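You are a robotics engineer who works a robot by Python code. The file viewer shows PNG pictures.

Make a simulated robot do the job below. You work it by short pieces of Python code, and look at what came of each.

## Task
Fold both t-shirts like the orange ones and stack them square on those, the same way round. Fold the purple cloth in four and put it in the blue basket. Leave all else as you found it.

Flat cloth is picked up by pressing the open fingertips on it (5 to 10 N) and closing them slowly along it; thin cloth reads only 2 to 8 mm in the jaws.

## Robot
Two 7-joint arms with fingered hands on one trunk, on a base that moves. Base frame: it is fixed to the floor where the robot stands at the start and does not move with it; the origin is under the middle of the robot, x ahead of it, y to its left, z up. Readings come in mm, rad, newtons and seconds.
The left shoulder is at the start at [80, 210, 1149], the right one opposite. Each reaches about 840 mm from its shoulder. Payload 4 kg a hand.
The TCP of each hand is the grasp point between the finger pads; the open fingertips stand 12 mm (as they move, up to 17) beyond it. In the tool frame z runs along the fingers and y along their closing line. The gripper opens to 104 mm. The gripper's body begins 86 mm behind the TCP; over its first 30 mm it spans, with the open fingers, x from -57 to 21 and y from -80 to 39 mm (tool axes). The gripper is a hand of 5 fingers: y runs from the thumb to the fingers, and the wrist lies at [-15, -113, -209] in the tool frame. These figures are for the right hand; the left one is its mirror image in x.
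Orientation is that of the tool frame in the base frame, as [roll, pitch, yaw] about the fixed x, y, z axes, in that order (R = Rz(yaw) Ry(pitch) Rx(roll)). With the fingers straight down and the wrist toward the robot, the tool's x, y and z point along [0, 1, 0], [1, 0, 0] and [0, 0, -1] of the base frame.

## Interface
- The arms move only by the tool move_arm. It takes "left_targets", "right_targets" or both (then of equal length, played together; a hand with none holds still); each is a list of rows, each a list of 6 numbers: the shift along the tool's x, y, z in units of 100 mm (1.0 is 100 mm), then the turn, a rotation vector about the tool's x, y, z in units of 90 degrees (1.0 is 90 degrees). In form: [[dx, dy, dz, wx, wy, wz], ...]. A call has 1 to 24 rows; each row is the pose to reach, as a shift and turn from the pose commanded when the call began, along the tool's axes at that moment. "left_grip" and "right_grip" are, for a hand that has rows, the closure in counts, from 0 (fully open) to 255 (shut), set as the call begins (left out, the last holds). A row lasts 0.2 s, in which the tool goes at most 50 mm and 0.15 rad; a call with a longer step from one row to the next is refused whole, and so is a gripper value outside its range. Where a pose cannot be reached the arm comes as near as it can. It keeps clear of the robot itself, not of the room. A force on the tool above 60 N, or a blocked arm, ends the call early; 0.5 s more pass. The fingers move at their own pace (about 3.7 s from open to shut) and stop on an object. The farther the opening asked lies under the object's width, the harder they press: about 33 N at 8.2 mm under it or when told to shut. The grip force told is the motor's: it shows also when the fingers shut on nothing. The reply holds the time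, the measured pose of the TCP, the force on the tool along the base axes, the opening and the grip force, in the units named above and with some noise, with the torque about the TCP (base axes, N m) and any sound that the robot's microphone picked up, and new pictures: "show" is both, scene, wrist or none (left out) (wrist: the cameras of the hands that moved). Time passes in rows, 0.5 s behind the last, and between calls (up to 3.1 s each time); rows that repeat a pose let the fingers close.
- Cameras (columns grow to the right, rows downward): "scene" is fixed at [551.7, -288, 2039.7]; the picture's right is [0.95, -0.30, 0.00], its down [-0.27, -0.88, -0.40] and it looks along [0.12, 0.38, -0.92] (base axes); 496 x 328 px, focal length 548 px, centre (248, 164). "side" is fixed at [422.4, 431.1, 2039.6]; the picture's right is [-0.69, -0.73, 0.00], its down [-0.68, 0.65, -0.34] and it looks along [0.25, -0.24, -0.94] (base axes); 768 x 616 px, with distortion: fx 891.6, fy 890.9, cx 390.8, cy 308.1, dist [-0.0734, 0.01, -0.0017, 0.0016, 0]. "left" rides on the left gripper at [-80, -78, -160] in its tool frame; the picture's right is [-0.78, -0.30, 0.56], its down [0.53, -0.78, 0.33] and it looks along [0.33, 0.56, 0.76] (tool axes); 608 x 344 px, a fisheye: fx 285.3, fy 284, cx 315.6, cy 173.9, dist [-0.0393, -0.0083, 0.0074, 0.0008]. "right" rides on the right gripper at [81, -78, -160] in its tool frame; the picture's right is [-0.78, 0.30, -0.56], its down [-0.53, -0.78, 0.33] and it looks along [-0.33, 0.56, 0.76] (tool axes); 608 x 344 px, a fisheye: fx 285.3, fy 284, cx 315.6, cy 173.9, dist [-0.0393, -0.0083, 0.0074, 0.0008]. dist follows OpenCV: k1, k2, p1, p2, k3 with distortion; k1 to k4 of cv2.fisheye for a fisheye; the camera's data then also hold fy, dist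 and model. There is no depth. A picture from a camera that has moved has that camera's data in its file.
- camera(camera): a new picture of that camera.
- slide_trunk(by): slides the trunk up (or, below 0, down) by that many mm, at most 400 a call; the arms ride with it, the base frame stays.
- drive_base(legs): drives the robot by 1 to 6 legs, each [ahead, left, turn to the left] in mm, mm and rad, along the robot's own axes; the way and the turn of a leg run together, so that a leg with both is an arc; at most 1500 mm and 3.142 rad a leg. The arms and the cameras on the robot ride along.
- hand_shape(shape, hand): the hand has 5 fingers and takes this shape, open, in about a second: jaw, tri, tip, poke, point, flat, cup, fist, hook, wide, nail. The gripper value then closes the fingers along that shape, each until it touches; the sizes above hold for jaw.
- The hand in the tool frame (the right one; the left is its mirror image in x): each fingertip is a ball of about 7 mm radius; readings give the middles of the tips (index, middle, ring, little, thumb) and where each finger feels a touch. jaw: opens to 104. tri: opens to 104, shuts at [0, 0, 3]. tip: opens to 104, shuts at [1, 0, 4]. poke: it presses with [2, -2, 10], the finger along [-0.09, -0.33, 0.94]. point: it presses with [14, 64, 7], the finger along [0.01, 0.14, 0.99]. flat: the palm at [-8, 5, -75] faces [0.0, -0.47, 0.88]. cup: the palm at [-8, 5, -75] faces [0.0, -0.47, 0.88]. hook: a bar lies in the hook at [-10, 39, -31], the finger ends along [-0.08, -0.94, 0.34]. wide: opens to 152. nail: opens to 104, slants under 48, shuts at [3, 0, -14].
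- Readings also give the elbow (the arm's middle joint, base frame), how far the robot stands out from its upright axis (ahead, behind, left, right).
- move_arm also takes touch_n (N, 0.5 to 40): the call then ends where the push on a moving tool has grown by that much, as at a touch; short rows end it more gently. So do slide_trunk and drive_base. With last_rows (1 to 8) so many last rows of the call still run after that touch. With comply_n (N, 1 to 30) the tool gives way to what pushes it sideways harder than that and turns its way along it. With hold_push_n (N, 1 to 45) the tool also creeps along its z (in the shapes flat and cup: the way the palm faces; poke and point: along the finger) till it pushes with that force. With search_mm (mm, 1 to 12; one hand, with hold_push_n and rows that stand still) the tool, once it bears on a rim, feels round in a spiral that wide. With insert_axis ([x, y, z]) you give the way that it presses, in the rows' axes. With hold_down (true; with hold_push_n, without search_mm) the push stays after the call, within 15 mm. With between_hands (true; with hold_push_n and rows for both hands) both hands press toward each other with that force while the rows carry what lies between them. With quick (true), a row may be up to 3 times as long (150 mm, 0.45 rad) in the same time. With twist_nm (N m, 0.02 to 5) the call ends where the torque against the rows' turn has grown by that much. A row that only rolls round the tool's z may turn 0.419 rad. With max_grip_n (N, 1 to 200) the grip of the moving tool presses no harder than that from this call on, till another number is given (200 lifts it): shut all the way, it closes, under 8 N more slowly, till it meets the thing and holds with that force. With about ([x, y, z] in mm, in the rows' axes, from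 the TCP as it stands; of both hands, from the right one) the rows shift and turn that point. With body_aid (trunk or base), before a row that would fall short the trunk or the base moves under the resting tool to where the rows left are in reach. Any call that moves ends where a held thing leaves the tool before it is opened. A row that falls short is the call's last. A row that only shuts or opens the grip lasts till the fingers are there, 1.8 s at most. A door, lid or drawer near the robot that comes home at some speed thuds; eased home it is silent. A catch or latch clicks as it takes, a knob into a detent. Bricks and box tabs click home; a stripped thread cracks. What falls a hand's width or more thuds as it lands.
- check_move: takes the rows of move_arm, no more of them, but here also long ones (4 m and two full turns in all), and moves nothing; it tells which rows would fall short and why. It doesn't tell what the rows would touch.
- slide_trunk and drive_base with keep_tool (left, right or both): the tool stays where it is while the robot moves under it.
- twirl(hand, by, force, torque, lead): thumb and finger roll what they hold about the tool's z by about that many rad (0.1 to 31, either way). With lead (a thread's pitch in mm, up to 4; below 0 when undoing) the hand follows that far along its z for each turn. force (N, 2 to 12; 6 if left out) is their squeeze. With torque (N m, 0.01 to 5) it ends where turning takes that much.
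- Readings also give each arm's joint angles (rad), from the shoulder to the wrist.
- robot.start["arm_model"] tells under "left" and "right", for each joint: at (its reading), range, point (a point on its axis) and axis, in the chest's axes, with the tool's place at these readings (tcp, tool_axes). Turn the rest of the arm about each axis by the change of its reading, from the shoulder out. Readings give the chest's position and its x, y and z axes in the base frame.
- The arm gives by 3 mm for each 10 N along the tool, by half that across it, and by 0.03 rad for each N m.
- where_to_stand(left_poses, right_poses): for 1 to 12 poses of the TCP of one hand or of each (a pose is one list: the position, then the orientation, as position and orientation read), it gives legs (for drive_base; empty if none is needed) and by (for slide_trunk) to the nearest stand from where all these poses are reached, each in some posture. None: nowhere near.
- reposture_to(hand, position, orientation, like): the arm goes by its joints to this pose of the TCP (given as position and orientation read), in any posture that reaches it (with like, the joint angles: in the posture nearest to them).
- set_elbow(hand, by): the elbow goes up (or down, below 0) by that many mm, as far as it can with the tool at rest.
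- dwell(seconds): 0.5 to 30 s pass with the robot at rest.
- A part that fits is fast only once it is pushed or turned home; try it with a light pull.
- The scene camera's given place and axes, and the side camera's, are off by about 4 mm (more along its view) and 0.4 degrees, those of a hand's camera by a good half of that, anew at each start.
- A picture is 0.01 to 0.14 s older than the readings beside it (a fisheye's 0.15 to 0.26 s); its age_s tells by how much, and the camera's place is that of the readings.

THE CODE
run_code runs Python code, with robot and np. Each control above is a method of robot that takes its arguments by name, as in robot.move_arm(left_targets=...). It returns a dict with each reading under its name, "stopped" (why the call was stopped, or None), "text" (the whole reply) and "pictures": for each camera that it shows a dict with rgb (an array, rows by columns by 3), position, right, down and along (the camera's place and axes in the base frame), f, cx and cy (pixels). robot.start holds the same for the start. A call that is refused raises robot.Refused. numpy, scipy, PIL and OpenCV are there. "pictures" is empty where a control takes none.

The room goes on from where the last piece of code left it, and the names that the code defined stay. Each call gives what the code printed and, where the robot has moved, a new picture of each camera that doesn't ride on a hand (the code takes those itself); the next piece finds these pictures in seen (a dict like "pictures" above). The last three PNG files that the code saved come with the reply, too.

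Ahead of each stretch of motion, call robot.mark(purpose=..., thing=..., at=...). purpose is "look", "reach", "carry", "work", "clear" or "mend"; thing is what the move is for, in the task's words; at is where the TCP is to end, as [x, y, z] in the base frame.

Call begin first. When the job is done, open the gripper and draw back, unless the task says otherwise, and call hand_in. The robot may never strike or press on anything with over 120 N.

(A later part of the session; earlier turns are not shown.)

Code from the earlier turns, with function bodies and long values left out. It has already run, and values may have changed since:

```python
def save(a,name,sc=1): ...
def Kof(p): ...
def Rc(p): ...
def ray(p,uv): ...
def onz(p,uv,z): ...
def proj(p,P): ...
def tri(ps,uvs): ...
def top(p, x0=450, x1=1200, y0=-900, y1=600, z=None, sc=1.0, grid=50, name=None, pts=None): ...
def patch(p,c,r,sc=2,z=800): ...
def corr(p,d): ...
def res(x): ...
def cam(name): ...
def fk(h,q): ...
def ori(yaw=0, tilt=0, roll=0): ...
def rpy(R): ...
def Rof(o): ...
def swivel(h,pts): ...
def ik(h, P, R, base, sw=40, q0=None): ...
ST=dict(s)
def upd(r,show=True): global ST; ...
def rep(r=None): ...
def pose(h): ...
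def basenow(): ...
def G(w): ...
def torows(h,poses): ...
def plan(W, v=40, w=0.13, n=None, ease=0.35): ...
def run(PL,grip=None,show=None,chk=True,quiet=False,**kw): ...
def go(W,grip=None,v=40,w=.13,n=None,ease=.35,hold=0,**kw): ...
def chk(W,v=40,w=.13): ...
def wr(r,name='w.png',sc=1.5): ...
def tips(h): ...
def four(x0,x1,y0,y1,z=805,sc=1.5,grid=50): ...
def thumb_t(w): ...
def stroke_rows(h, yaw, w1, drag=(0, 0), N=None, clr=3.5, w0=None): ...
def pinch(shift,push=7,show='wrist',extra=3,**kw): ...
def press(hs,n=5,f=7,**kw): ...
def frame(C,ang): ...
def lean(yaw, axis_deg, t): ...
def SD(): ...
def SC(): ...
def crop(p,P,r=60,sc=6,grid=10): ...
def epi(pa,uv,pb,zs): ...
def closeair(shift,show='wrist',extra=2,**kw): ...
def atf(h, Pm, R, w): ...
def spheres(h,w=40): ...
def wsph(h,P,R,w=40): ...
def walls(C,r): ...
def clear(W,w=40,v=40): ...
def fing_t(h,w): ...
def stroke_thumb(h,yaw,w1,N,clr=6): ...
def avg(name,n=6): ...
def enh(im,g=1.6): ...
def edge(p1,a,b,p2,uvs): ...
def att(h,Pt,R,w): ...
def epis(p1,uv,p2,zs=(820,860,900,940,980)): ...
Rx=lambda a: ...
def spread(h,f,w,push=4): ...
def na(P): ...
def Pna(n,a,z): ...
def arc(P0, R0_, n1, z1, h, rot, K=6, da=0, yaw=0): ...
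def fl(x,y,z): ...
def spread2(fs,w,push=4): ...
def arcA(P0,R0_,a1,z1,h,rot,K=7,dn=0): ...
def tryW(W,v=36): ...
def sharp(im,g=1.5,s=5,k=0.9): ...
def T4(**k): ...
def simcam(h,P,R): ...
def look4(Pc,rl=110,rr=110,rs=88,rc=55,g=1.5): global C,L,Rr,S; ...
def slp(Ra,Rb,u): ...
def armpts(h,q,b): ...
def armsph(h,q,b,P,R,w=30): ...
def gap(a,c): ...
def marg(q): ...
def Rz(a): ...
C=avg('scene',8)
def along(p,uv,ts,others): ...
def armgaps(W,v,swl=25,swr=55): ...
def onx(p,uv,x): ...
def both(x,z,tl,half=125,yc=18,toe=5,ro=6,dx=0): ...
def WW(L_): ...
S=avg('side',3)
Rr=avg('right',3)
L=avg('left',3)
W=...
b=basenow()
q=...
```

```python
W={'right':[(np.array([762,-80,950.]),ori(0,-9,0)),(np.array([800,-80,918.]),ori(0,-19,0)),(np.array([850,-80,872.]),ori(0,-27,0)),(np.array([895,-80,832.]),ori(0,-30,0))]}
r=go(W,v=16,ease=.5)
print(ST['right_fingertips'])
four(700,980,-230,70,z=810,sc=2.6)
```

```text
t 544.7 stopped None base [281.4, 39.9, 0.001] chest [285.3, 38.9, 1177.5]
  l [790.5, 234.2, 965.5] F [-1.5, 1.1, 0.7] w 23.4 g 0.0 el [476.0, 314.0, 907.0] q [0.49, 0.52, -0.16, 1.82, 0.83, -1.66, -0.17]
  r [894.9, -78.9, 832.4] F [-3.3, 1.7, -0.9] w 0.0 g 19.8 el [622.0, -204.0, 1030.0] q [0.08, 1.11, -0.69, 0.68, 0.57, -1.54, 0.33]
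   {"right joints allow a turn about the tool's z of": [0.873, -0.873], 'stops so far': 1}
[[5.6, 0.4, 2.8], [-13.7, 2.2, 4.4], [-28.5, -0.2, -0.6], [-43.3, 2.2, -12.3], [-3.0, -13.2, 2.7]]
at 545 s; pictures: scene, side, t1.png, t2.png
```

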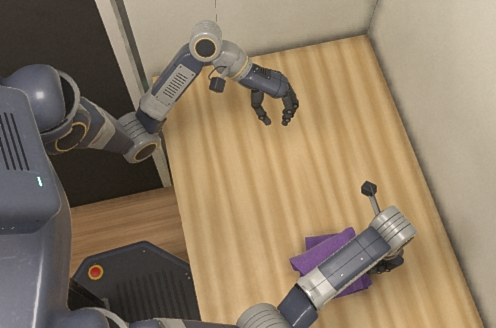

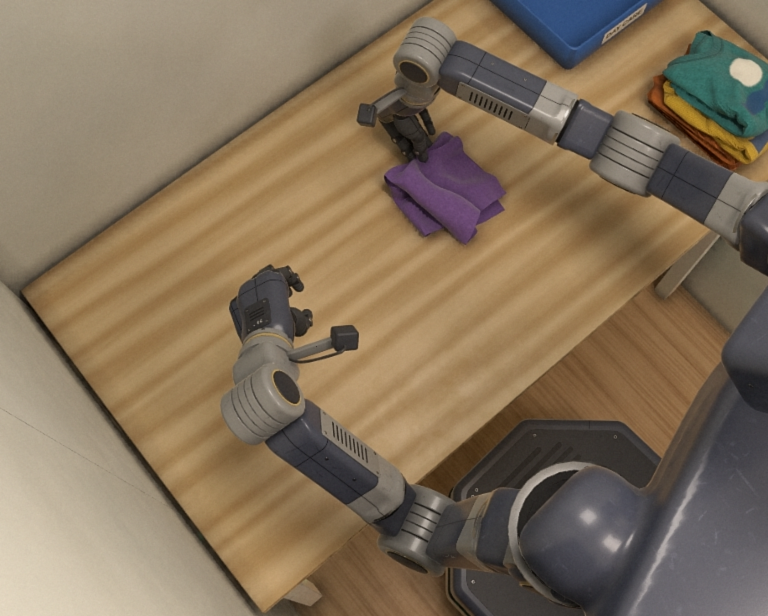

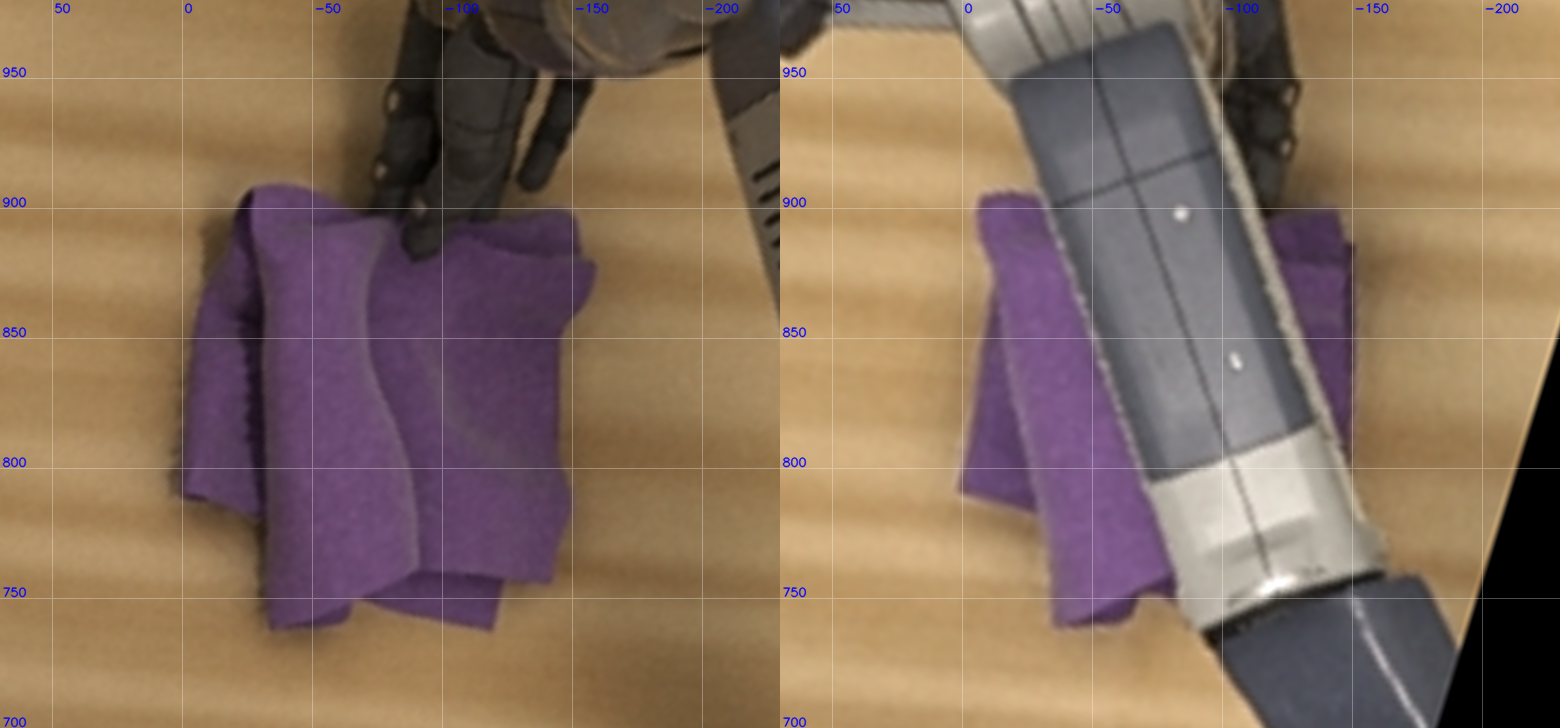

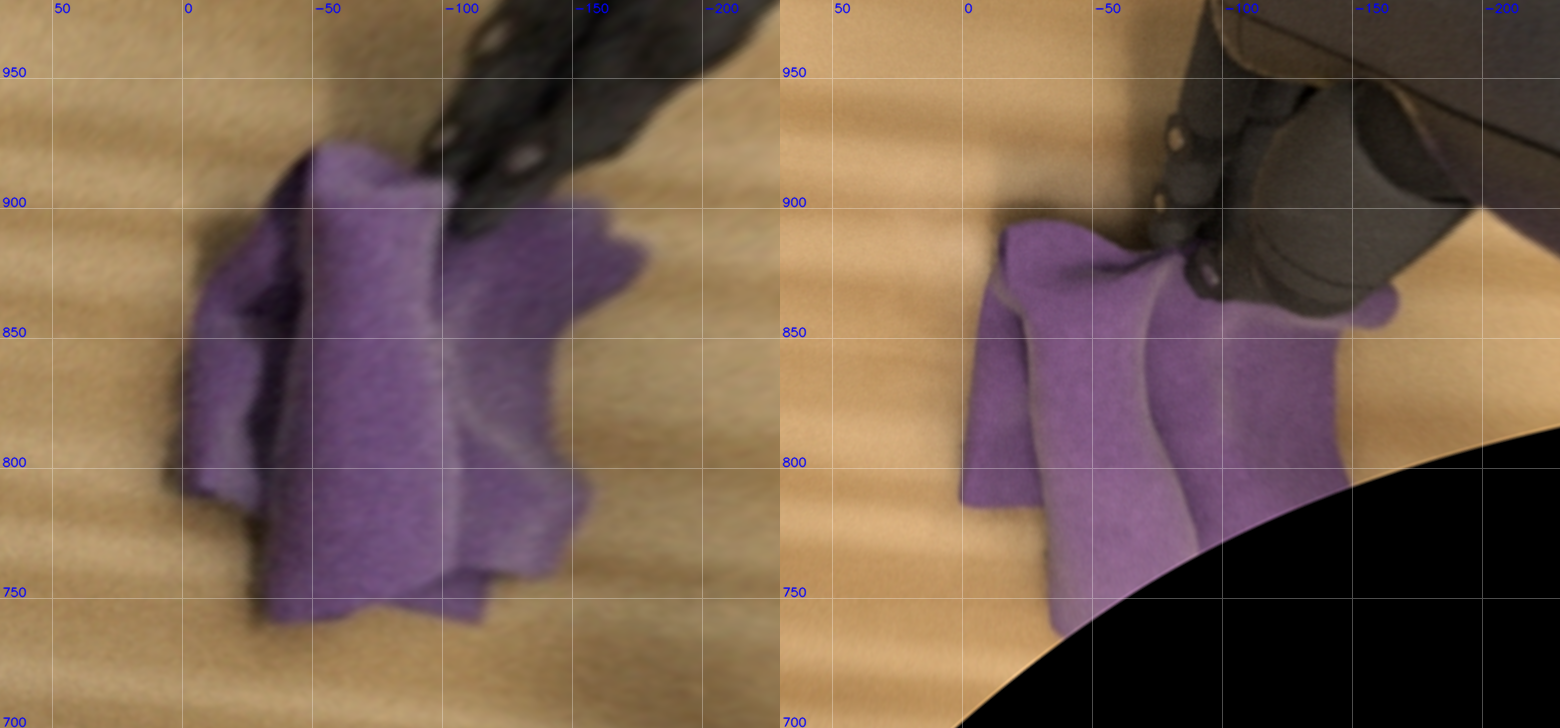

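```python
look4([800,-90,815],55,100,70,50,1.7)
```

```text
at 545 s; pictures: t1.png, t2.png
```

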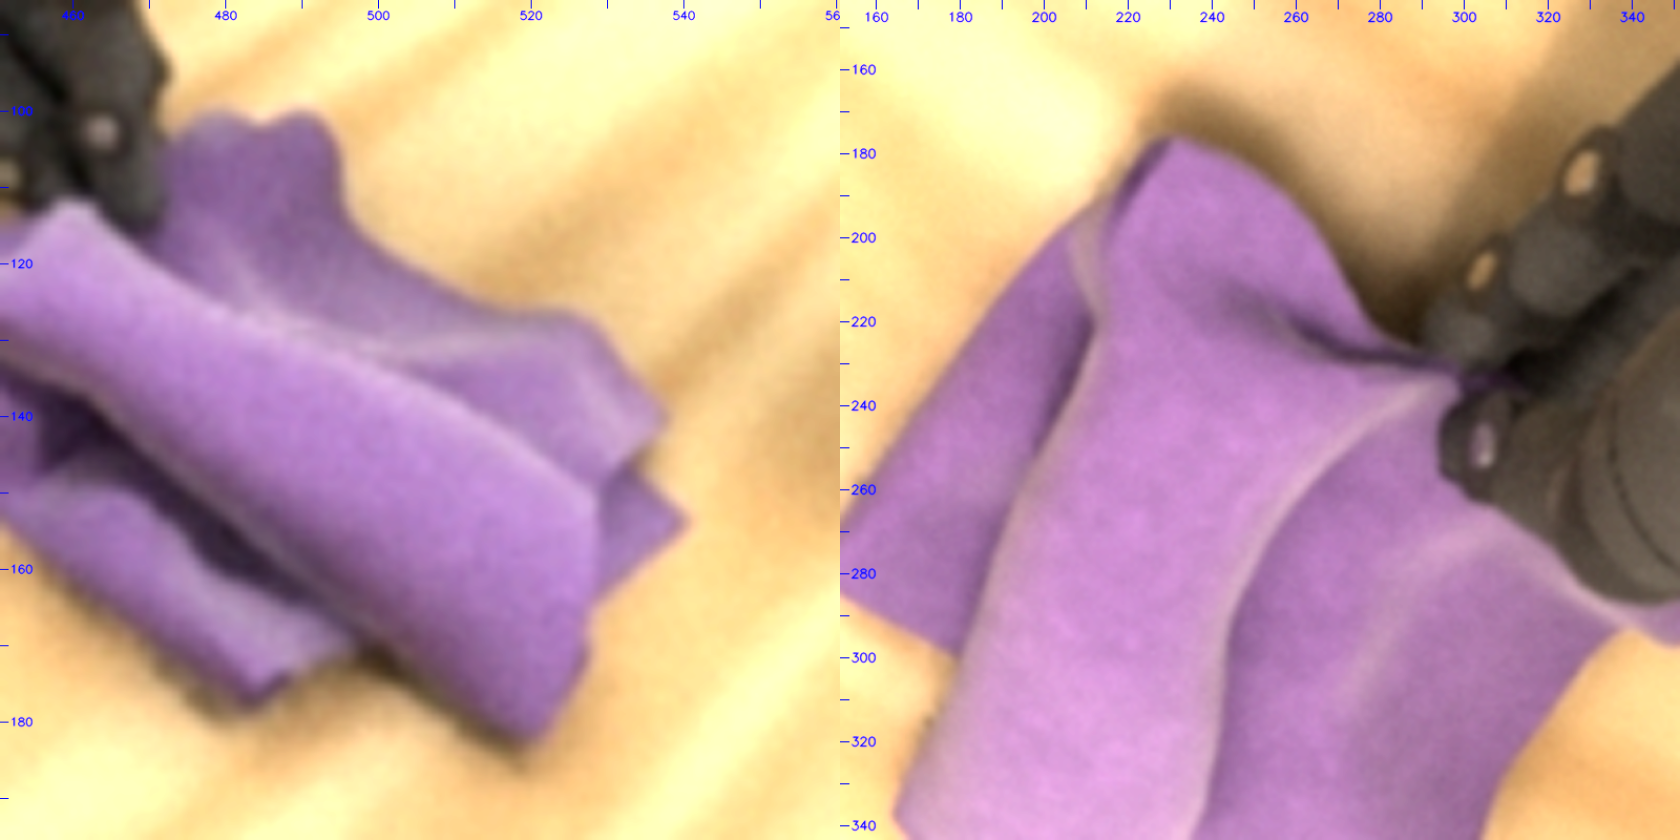

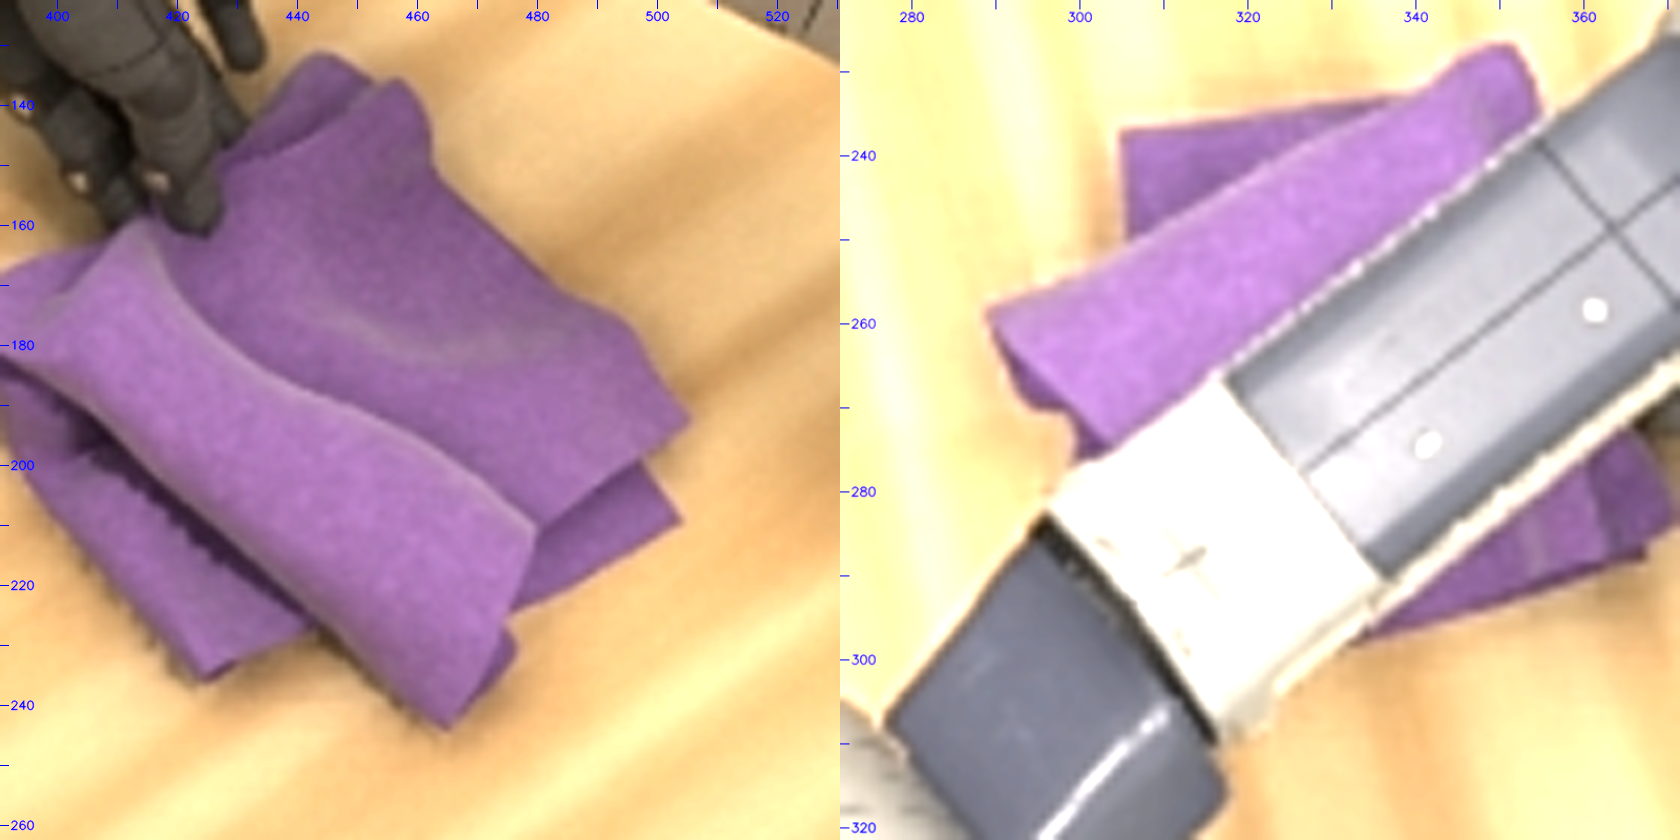

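```python
P1=T4(L=(538,139),S=(505.5,192));P2=T4(L=(540.5,154),S=(504,209))
T4(L=(526,127),S=(495,177));T4(L=(529,151),S=(480,211));T4(L=(533,147),S=(497,199))
```

```text
{'L': (538, 139), 'S': (505.5, 192)} [ 758. -142.  812.] [1.3 1.3] dist to grip 407.0
{'L': (540.5, 154), 'S': (504, 209)} [ 741. -124.  801.] [0.9 0.9] dist to grip 397.0
{'L': (526, 127), 'S': (495, 177)} [ 786. -146.  818.] [2.2 2.2] dist to grip 408.0
{'L': (529, 151), 'S': (480, 211)} [755. -82. 829.] [0.3 0.3] dist to grip 346.0
{'L': (533, 147), 'S': (497, 199)} [ 760. -128.  802.] [0.5 0.5] dist to grip 398.0
at 545 s; pictures: none, as the robot has not moved
```

```python
P,R=pose('right')
robot.mark(purpose='mend',thing='purple cloth, take it by its top corner to fold again',at=[781,-119,820])
rows=[(P+[2,0,1],R),(P+[5,0,3],R),(P+[8,0,6],ori(0,-29,0))]
r=run({'right':rows},grip={'right':34},quiet=True)
W={'right':[(P+[18,0,22],ori(2,-24,0)),(np.array([895,-90,895.]),ori(12,-14,0)),(np.array([820,-112,890.]),ori(36,-3,0)),(np.array([782,-119,852.]),ori(45,0,0))]}
r=go(W,v=22,ease=.5)
four(700,980,-230,70,z=810,sc=2.6)
```

```text
t 548.3 stopped None base [281.4, 39.9, 0.001] chest [284.4, 38.5, 1177.9]
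  l [790.5, 233.9, 965.6] F [-1.5, 0.3, 1.3] w 23.4 g 0.0 el [476.0, 314.0, 908.0] q [0.49, 0.52, -0.16, 1.82, 0.83, -1.65, -0.18]
  r [781.2, -118.7, 852.1] F [-0.7, 0.0, 0.9] w 36.4 g 0.0 el [456.0, -276.0, 913.0] q [0.74, 0.53, -0.83, 1.69, 0.76, -1.46, -0.5]
   {"right joints allow a turn about the tool's z of": [1.92, -2.793], 'stops so far': 1}
at 548 s; pictures: scene, side, t1.png, t2.png
```

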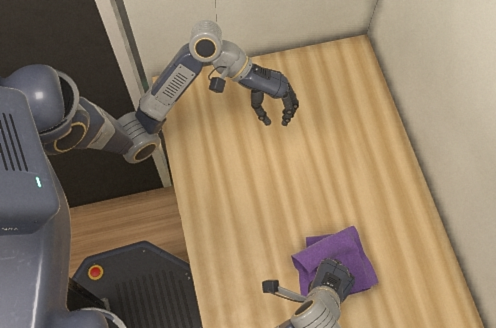

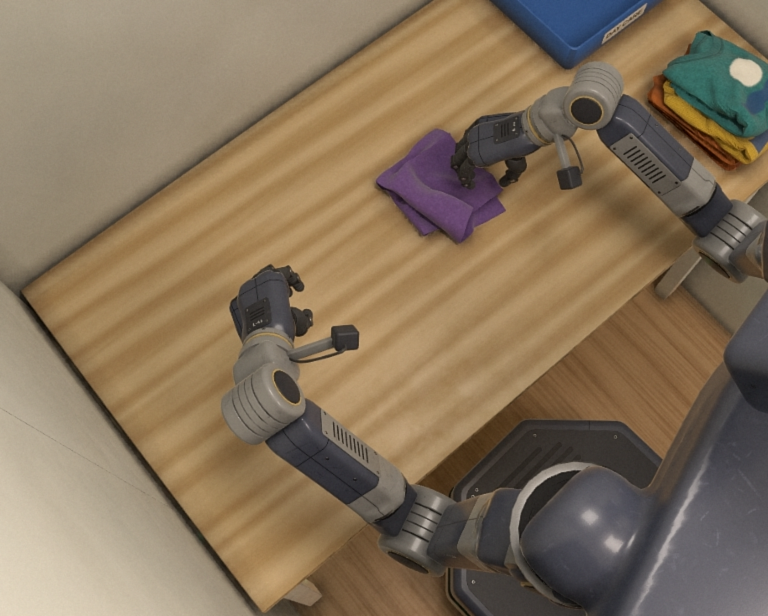

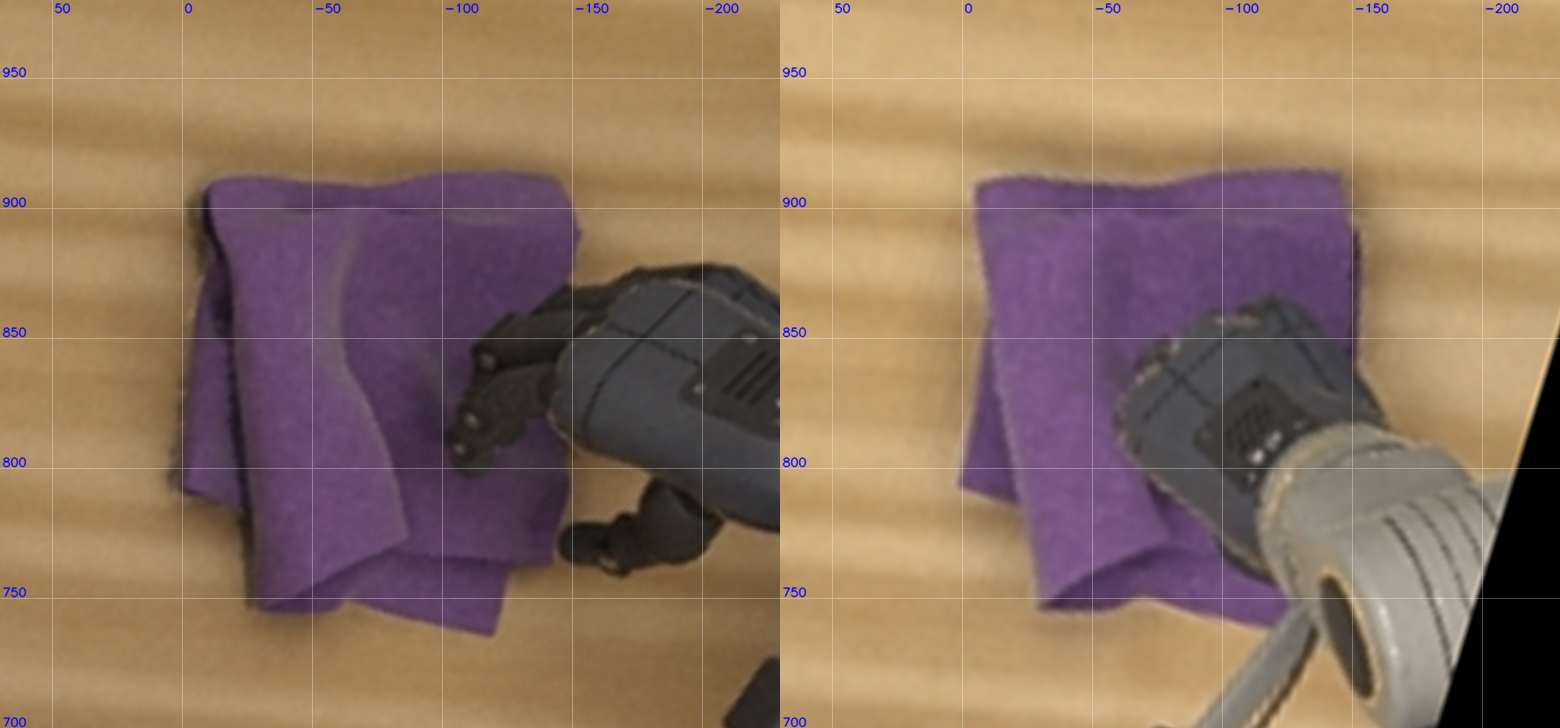

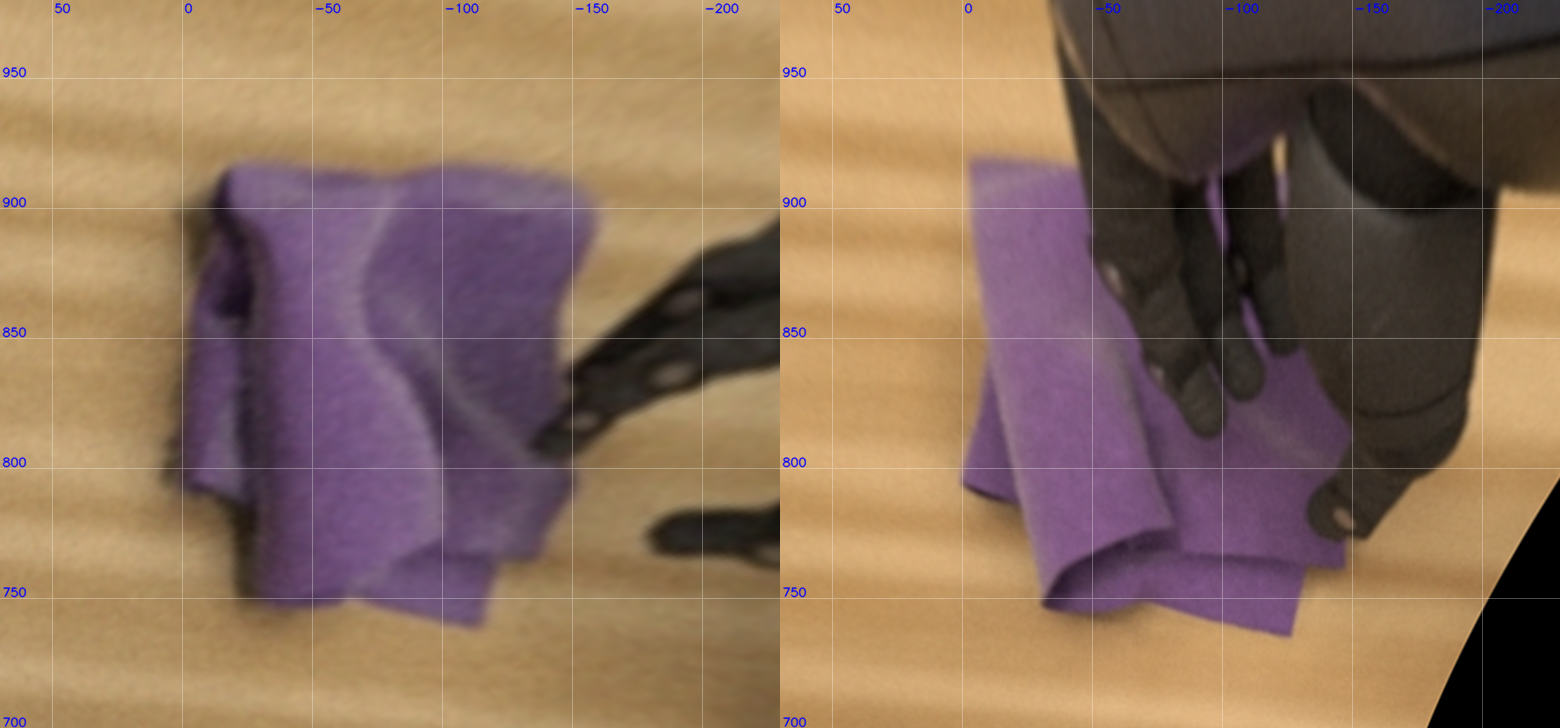

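```python
Rg=ori(45,0,0)
Pt=att('right',[769,-138.5,816],Rg,36)
r=go({'right':[Pt]},v=14,ease=.6,quiet=True)
r=press(['right'],4,7)
r=pinch({'right':1},7,show=None,max_grip_n=16)
print(ST['right_fingertips'])
look4([790,-120,815],45,70,50,40,1.8)
```

```text
t 551.0 stopped None base [281.4, 39.9, 0.001] chest [283.9, 38.7, 1178.0]
  l [790.1, 234.1, 965.8] F [-1.5, 0.3, 1.3] w 23.4 g 0.0 el [476.0, 314.0, 908.0] q [0.49, 0.52, -0.16, 1.82, 0.83, -1.65, -0.18]
  r [788.5, -119.6, 814.7] F [-0.9, 0.0, 5.0] w 33.8 g 0.2 el [445.0, -267.0, 905.0] q [0.74, 0.48, -0.84, 1.61, 0.73, -1.36, -0.58]
   {"right joints allow a turn about the tool's z of": [2.094, -2.618], 'stops so far': 1}
t 553.5 stopped None base [281.4, 39.9, 0.001] chest [284.0, 38.6, 1177.9]
  l [790.4, 234.0, 965.6] F [-1.7, 0.2, 1.0] w 23.4 g 0.1 el [476.0, 314.0, 908.0] q [0.49, 0.52, -0.16, 1.81, 0.83, -1.65, -0.18]
  r [802.8, -106.5, 814.4] F [-0.9, -1.5, 6.5] w 0.0 g 16.3 el [461.0, -269.0, 911.0] q [0.67, 0.52, -0.84, 1.55, 0.73, -1.33, -0.54]
   {"right joints allow a turn about the tool's z of": [2.094, -2.618], 'stops so far': 1}
[[8.7, -3.3, 2.6], [-10.9, 1.4, 3.2], [-28.7, 0.2, -0.3], [-43.5, 2.0, -11.0], [-0.4, -1.0, 0.5]]
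at 554 s; pictures: scene, side, t1.png, t2.png
```

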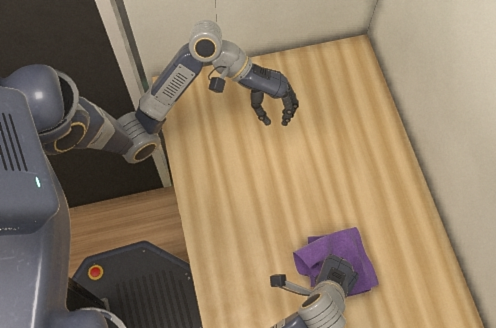

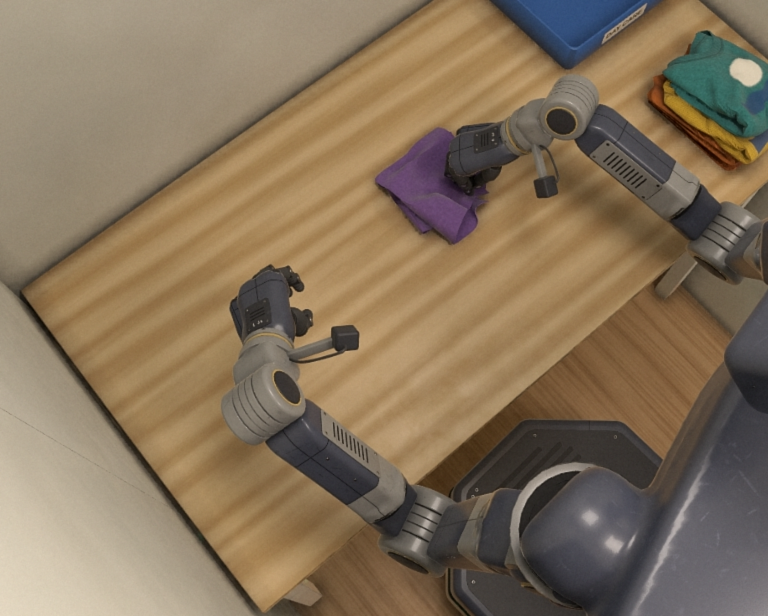

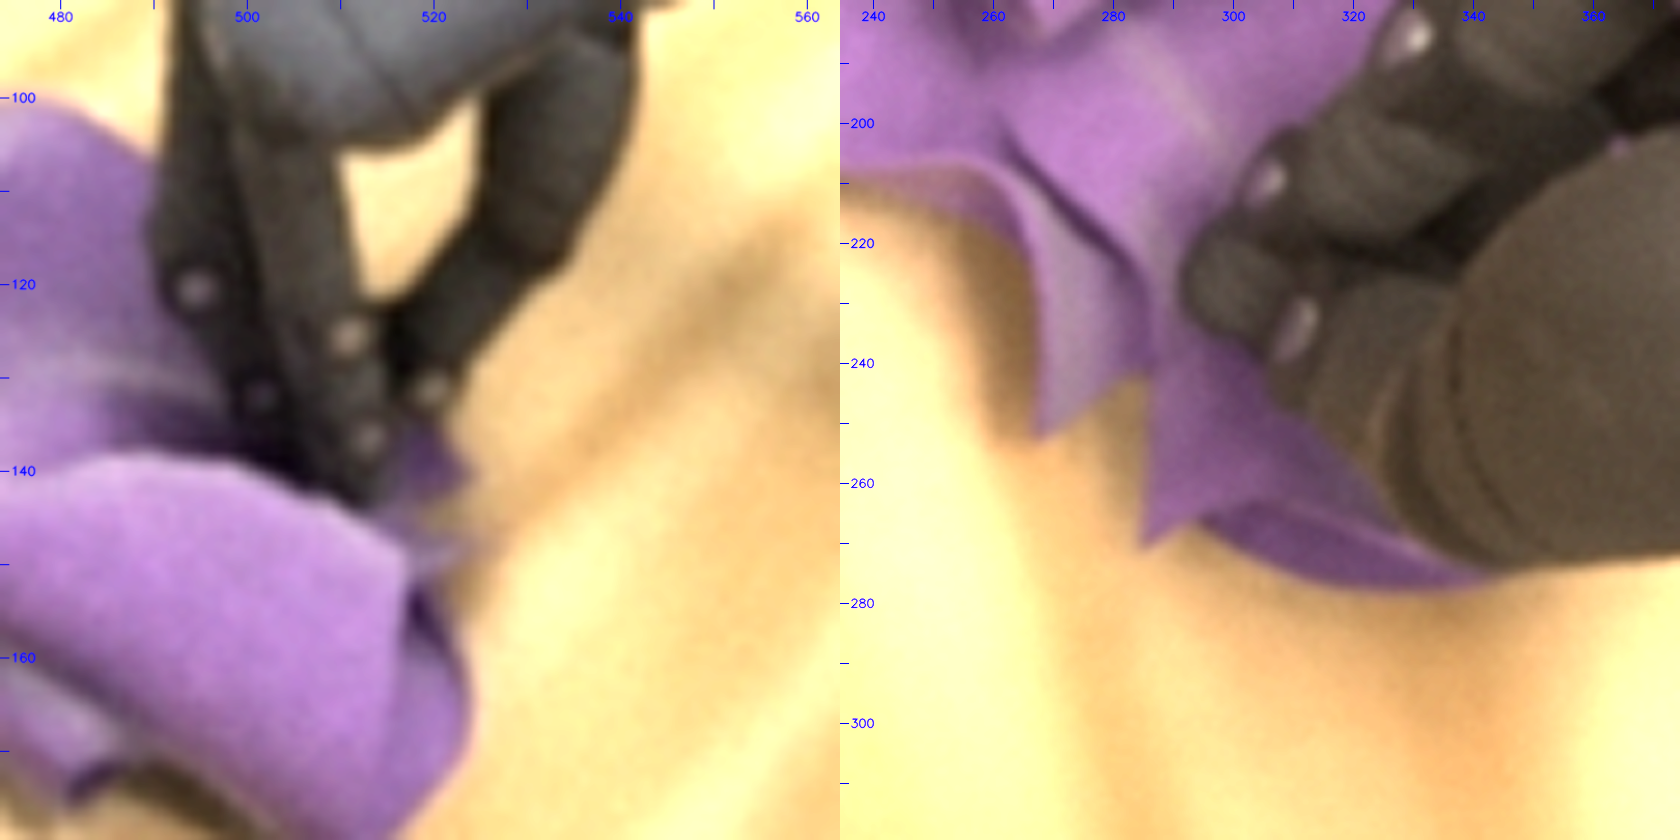

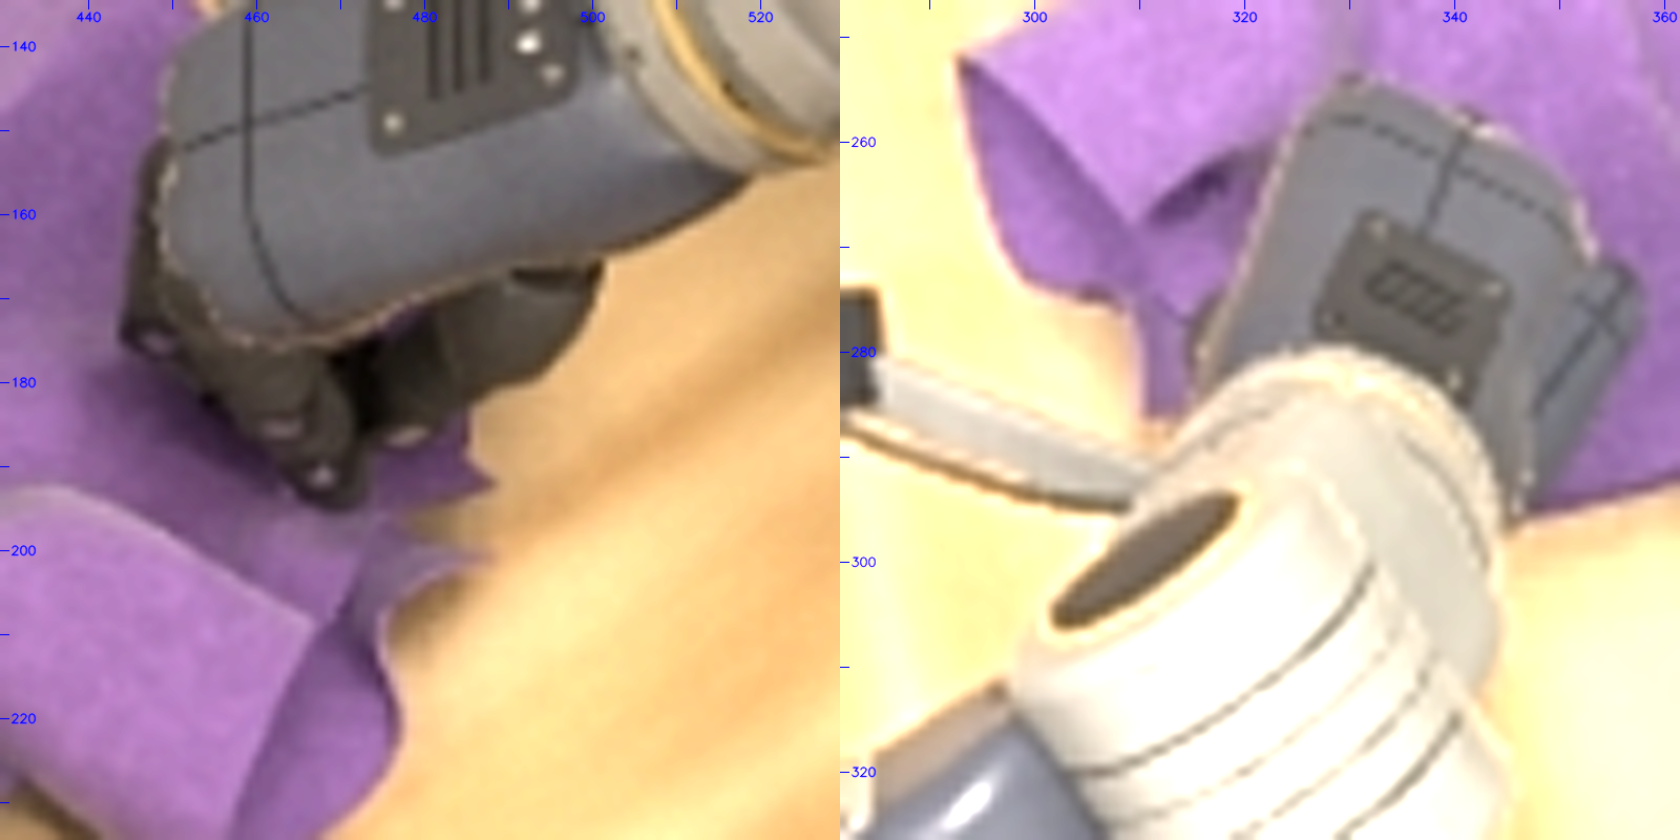

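```python
T4(R=(267,253),S=(487,200),L=(526,147));T4(R=(285,271),S=(489,192),L=(525,140))
T4(R=(258,207),S=(475,208));print(tips('right').round(0))
four(700,980,-230,70,z=808,sc=2.6)
```

```text
{'R': (267, 253), 'S': (487, 200), 'L': (526, 147)} [ 769. -114.  805.] [0.7 0.7 1.4] dist to grip 383.0
{'R': (285, 271), 'S': (489, 192), 'L': (525, 140)} [ 777. -128.  804.] [1.2 2.  2.4] dist to grip 397.0
{'R': (258, 207), 'S': (475, 208)} [767. -85. 819.] [0.5 0.5] dist to grip 352.0
[[ 794. -103.  812.]
 [ 811. -113.  811.]
 [ 823. -127.  815.]
 [ 835. -136.  825.]
 [ 802. -107.  814.]]
at 554 s; pictures: t1.png, t2.png
```

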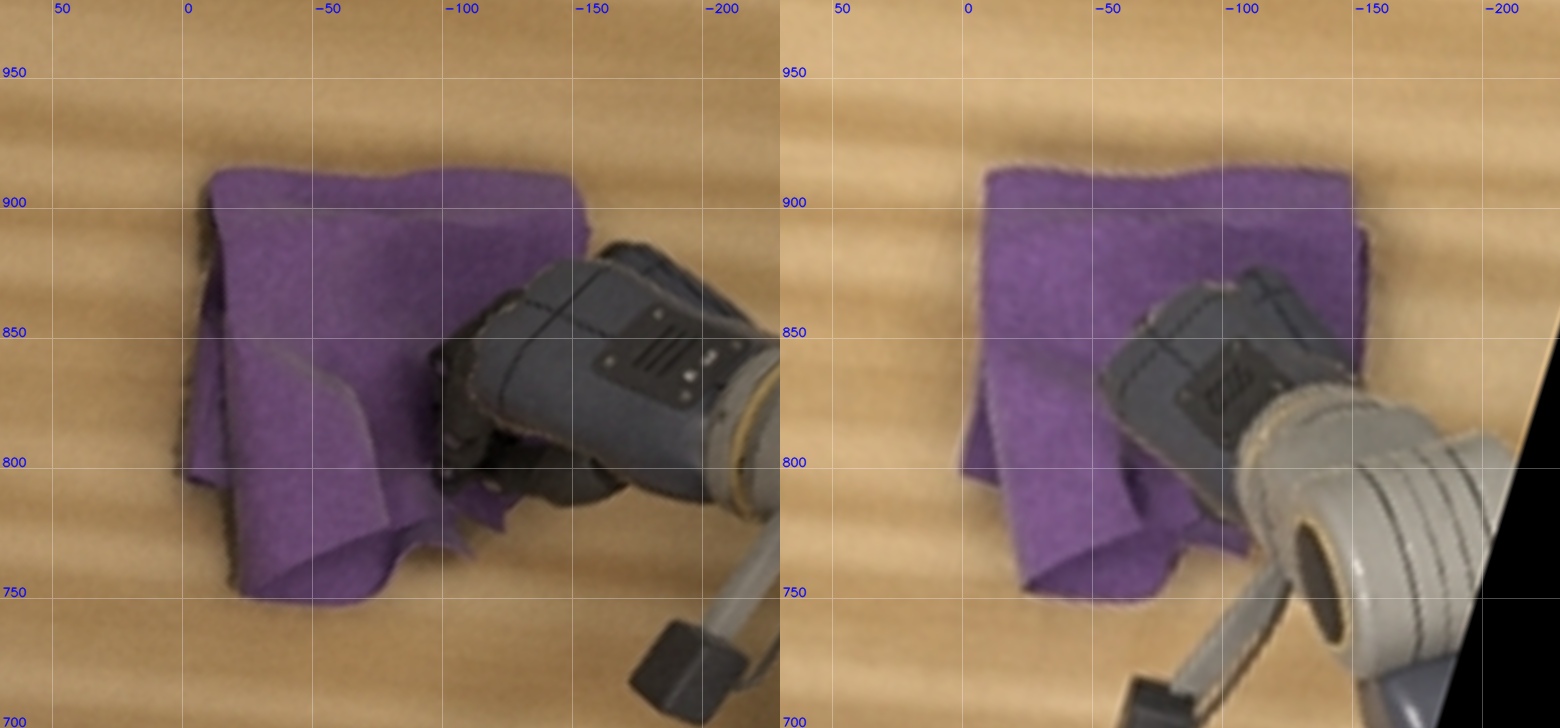

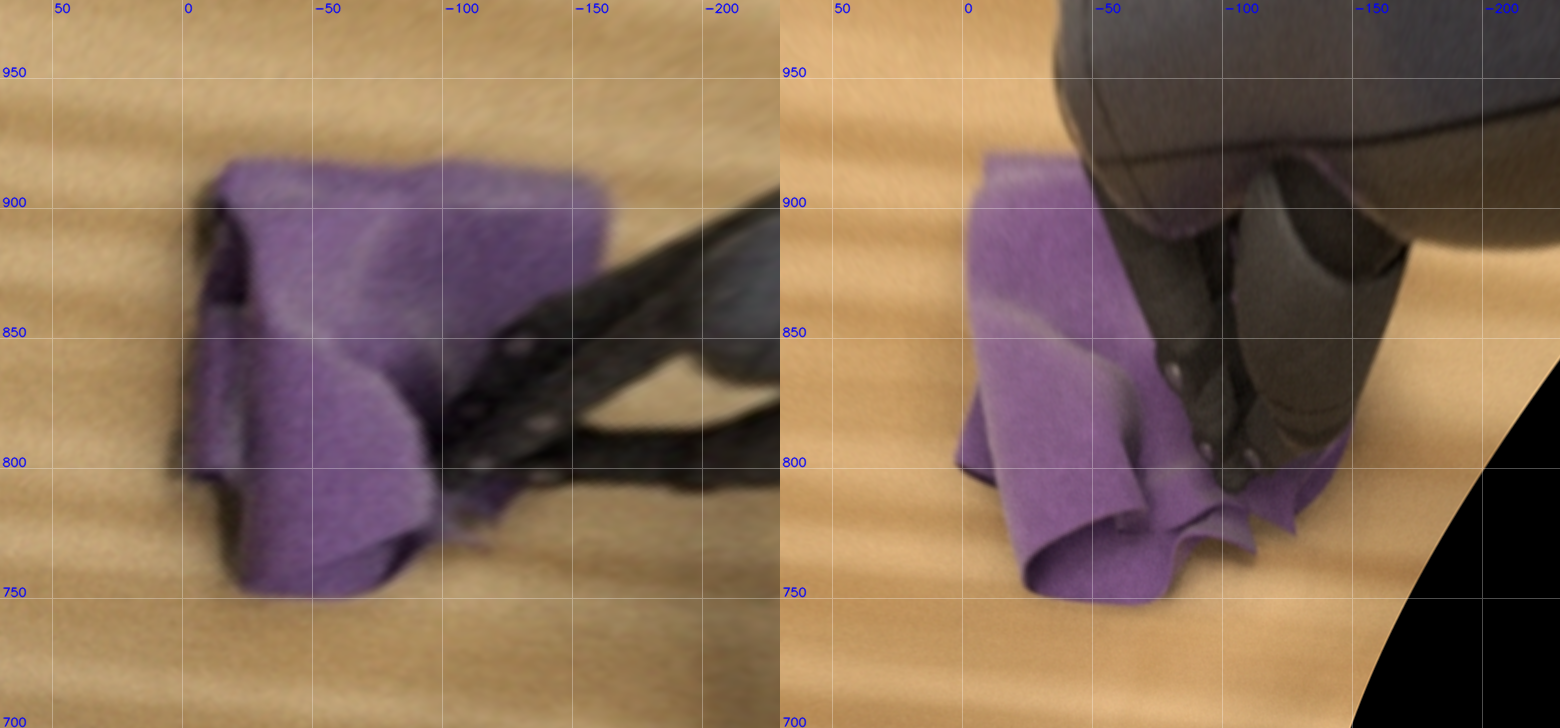

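```python
P,R=pose('right')
r=go({'right':[(P+[-3,-3,28],R)]},v=12,ease=.5)
print(ST['right_fingertips'])
look4([790,-120,820],45,70,50,40,1.8)
```

```text
t 555.1 stopped None base [281.4, 39.9, 0.001] chest [284.6, 38.5, 1177.9]
  l [790.5, 233.9, 965.7] F [-1.6, 0.7, 0.4] w 23.4 g 0.0 el [476.0, 314.0, 908.0] q [0.49, 0.52, -0.16, 1.82, 0.83, -1.65, -0.18]
  r [800.0, -108.6, 840.5] F [0.4, 0.1, -0.2] w 0.0 g 4.9 el [469.0, -274.0, 916.0] q [0.67, 0.56, -0.82, 1.61, 0.75, -1.4, -0.5]
   {"right joints allow a turn about the tool's z of": [1.92, -2.618], 'stops so far': 1}
[[6.6, -1.8, 3.2], [-12.2, 2.6, 3.3], [-27.9, 2.2, -0.4], [-41.1, 3.7, -11.8], [-2.7, 0.8, 0.1]]
at 555 s; pictures: scene, side, t1.png, t2.png
```

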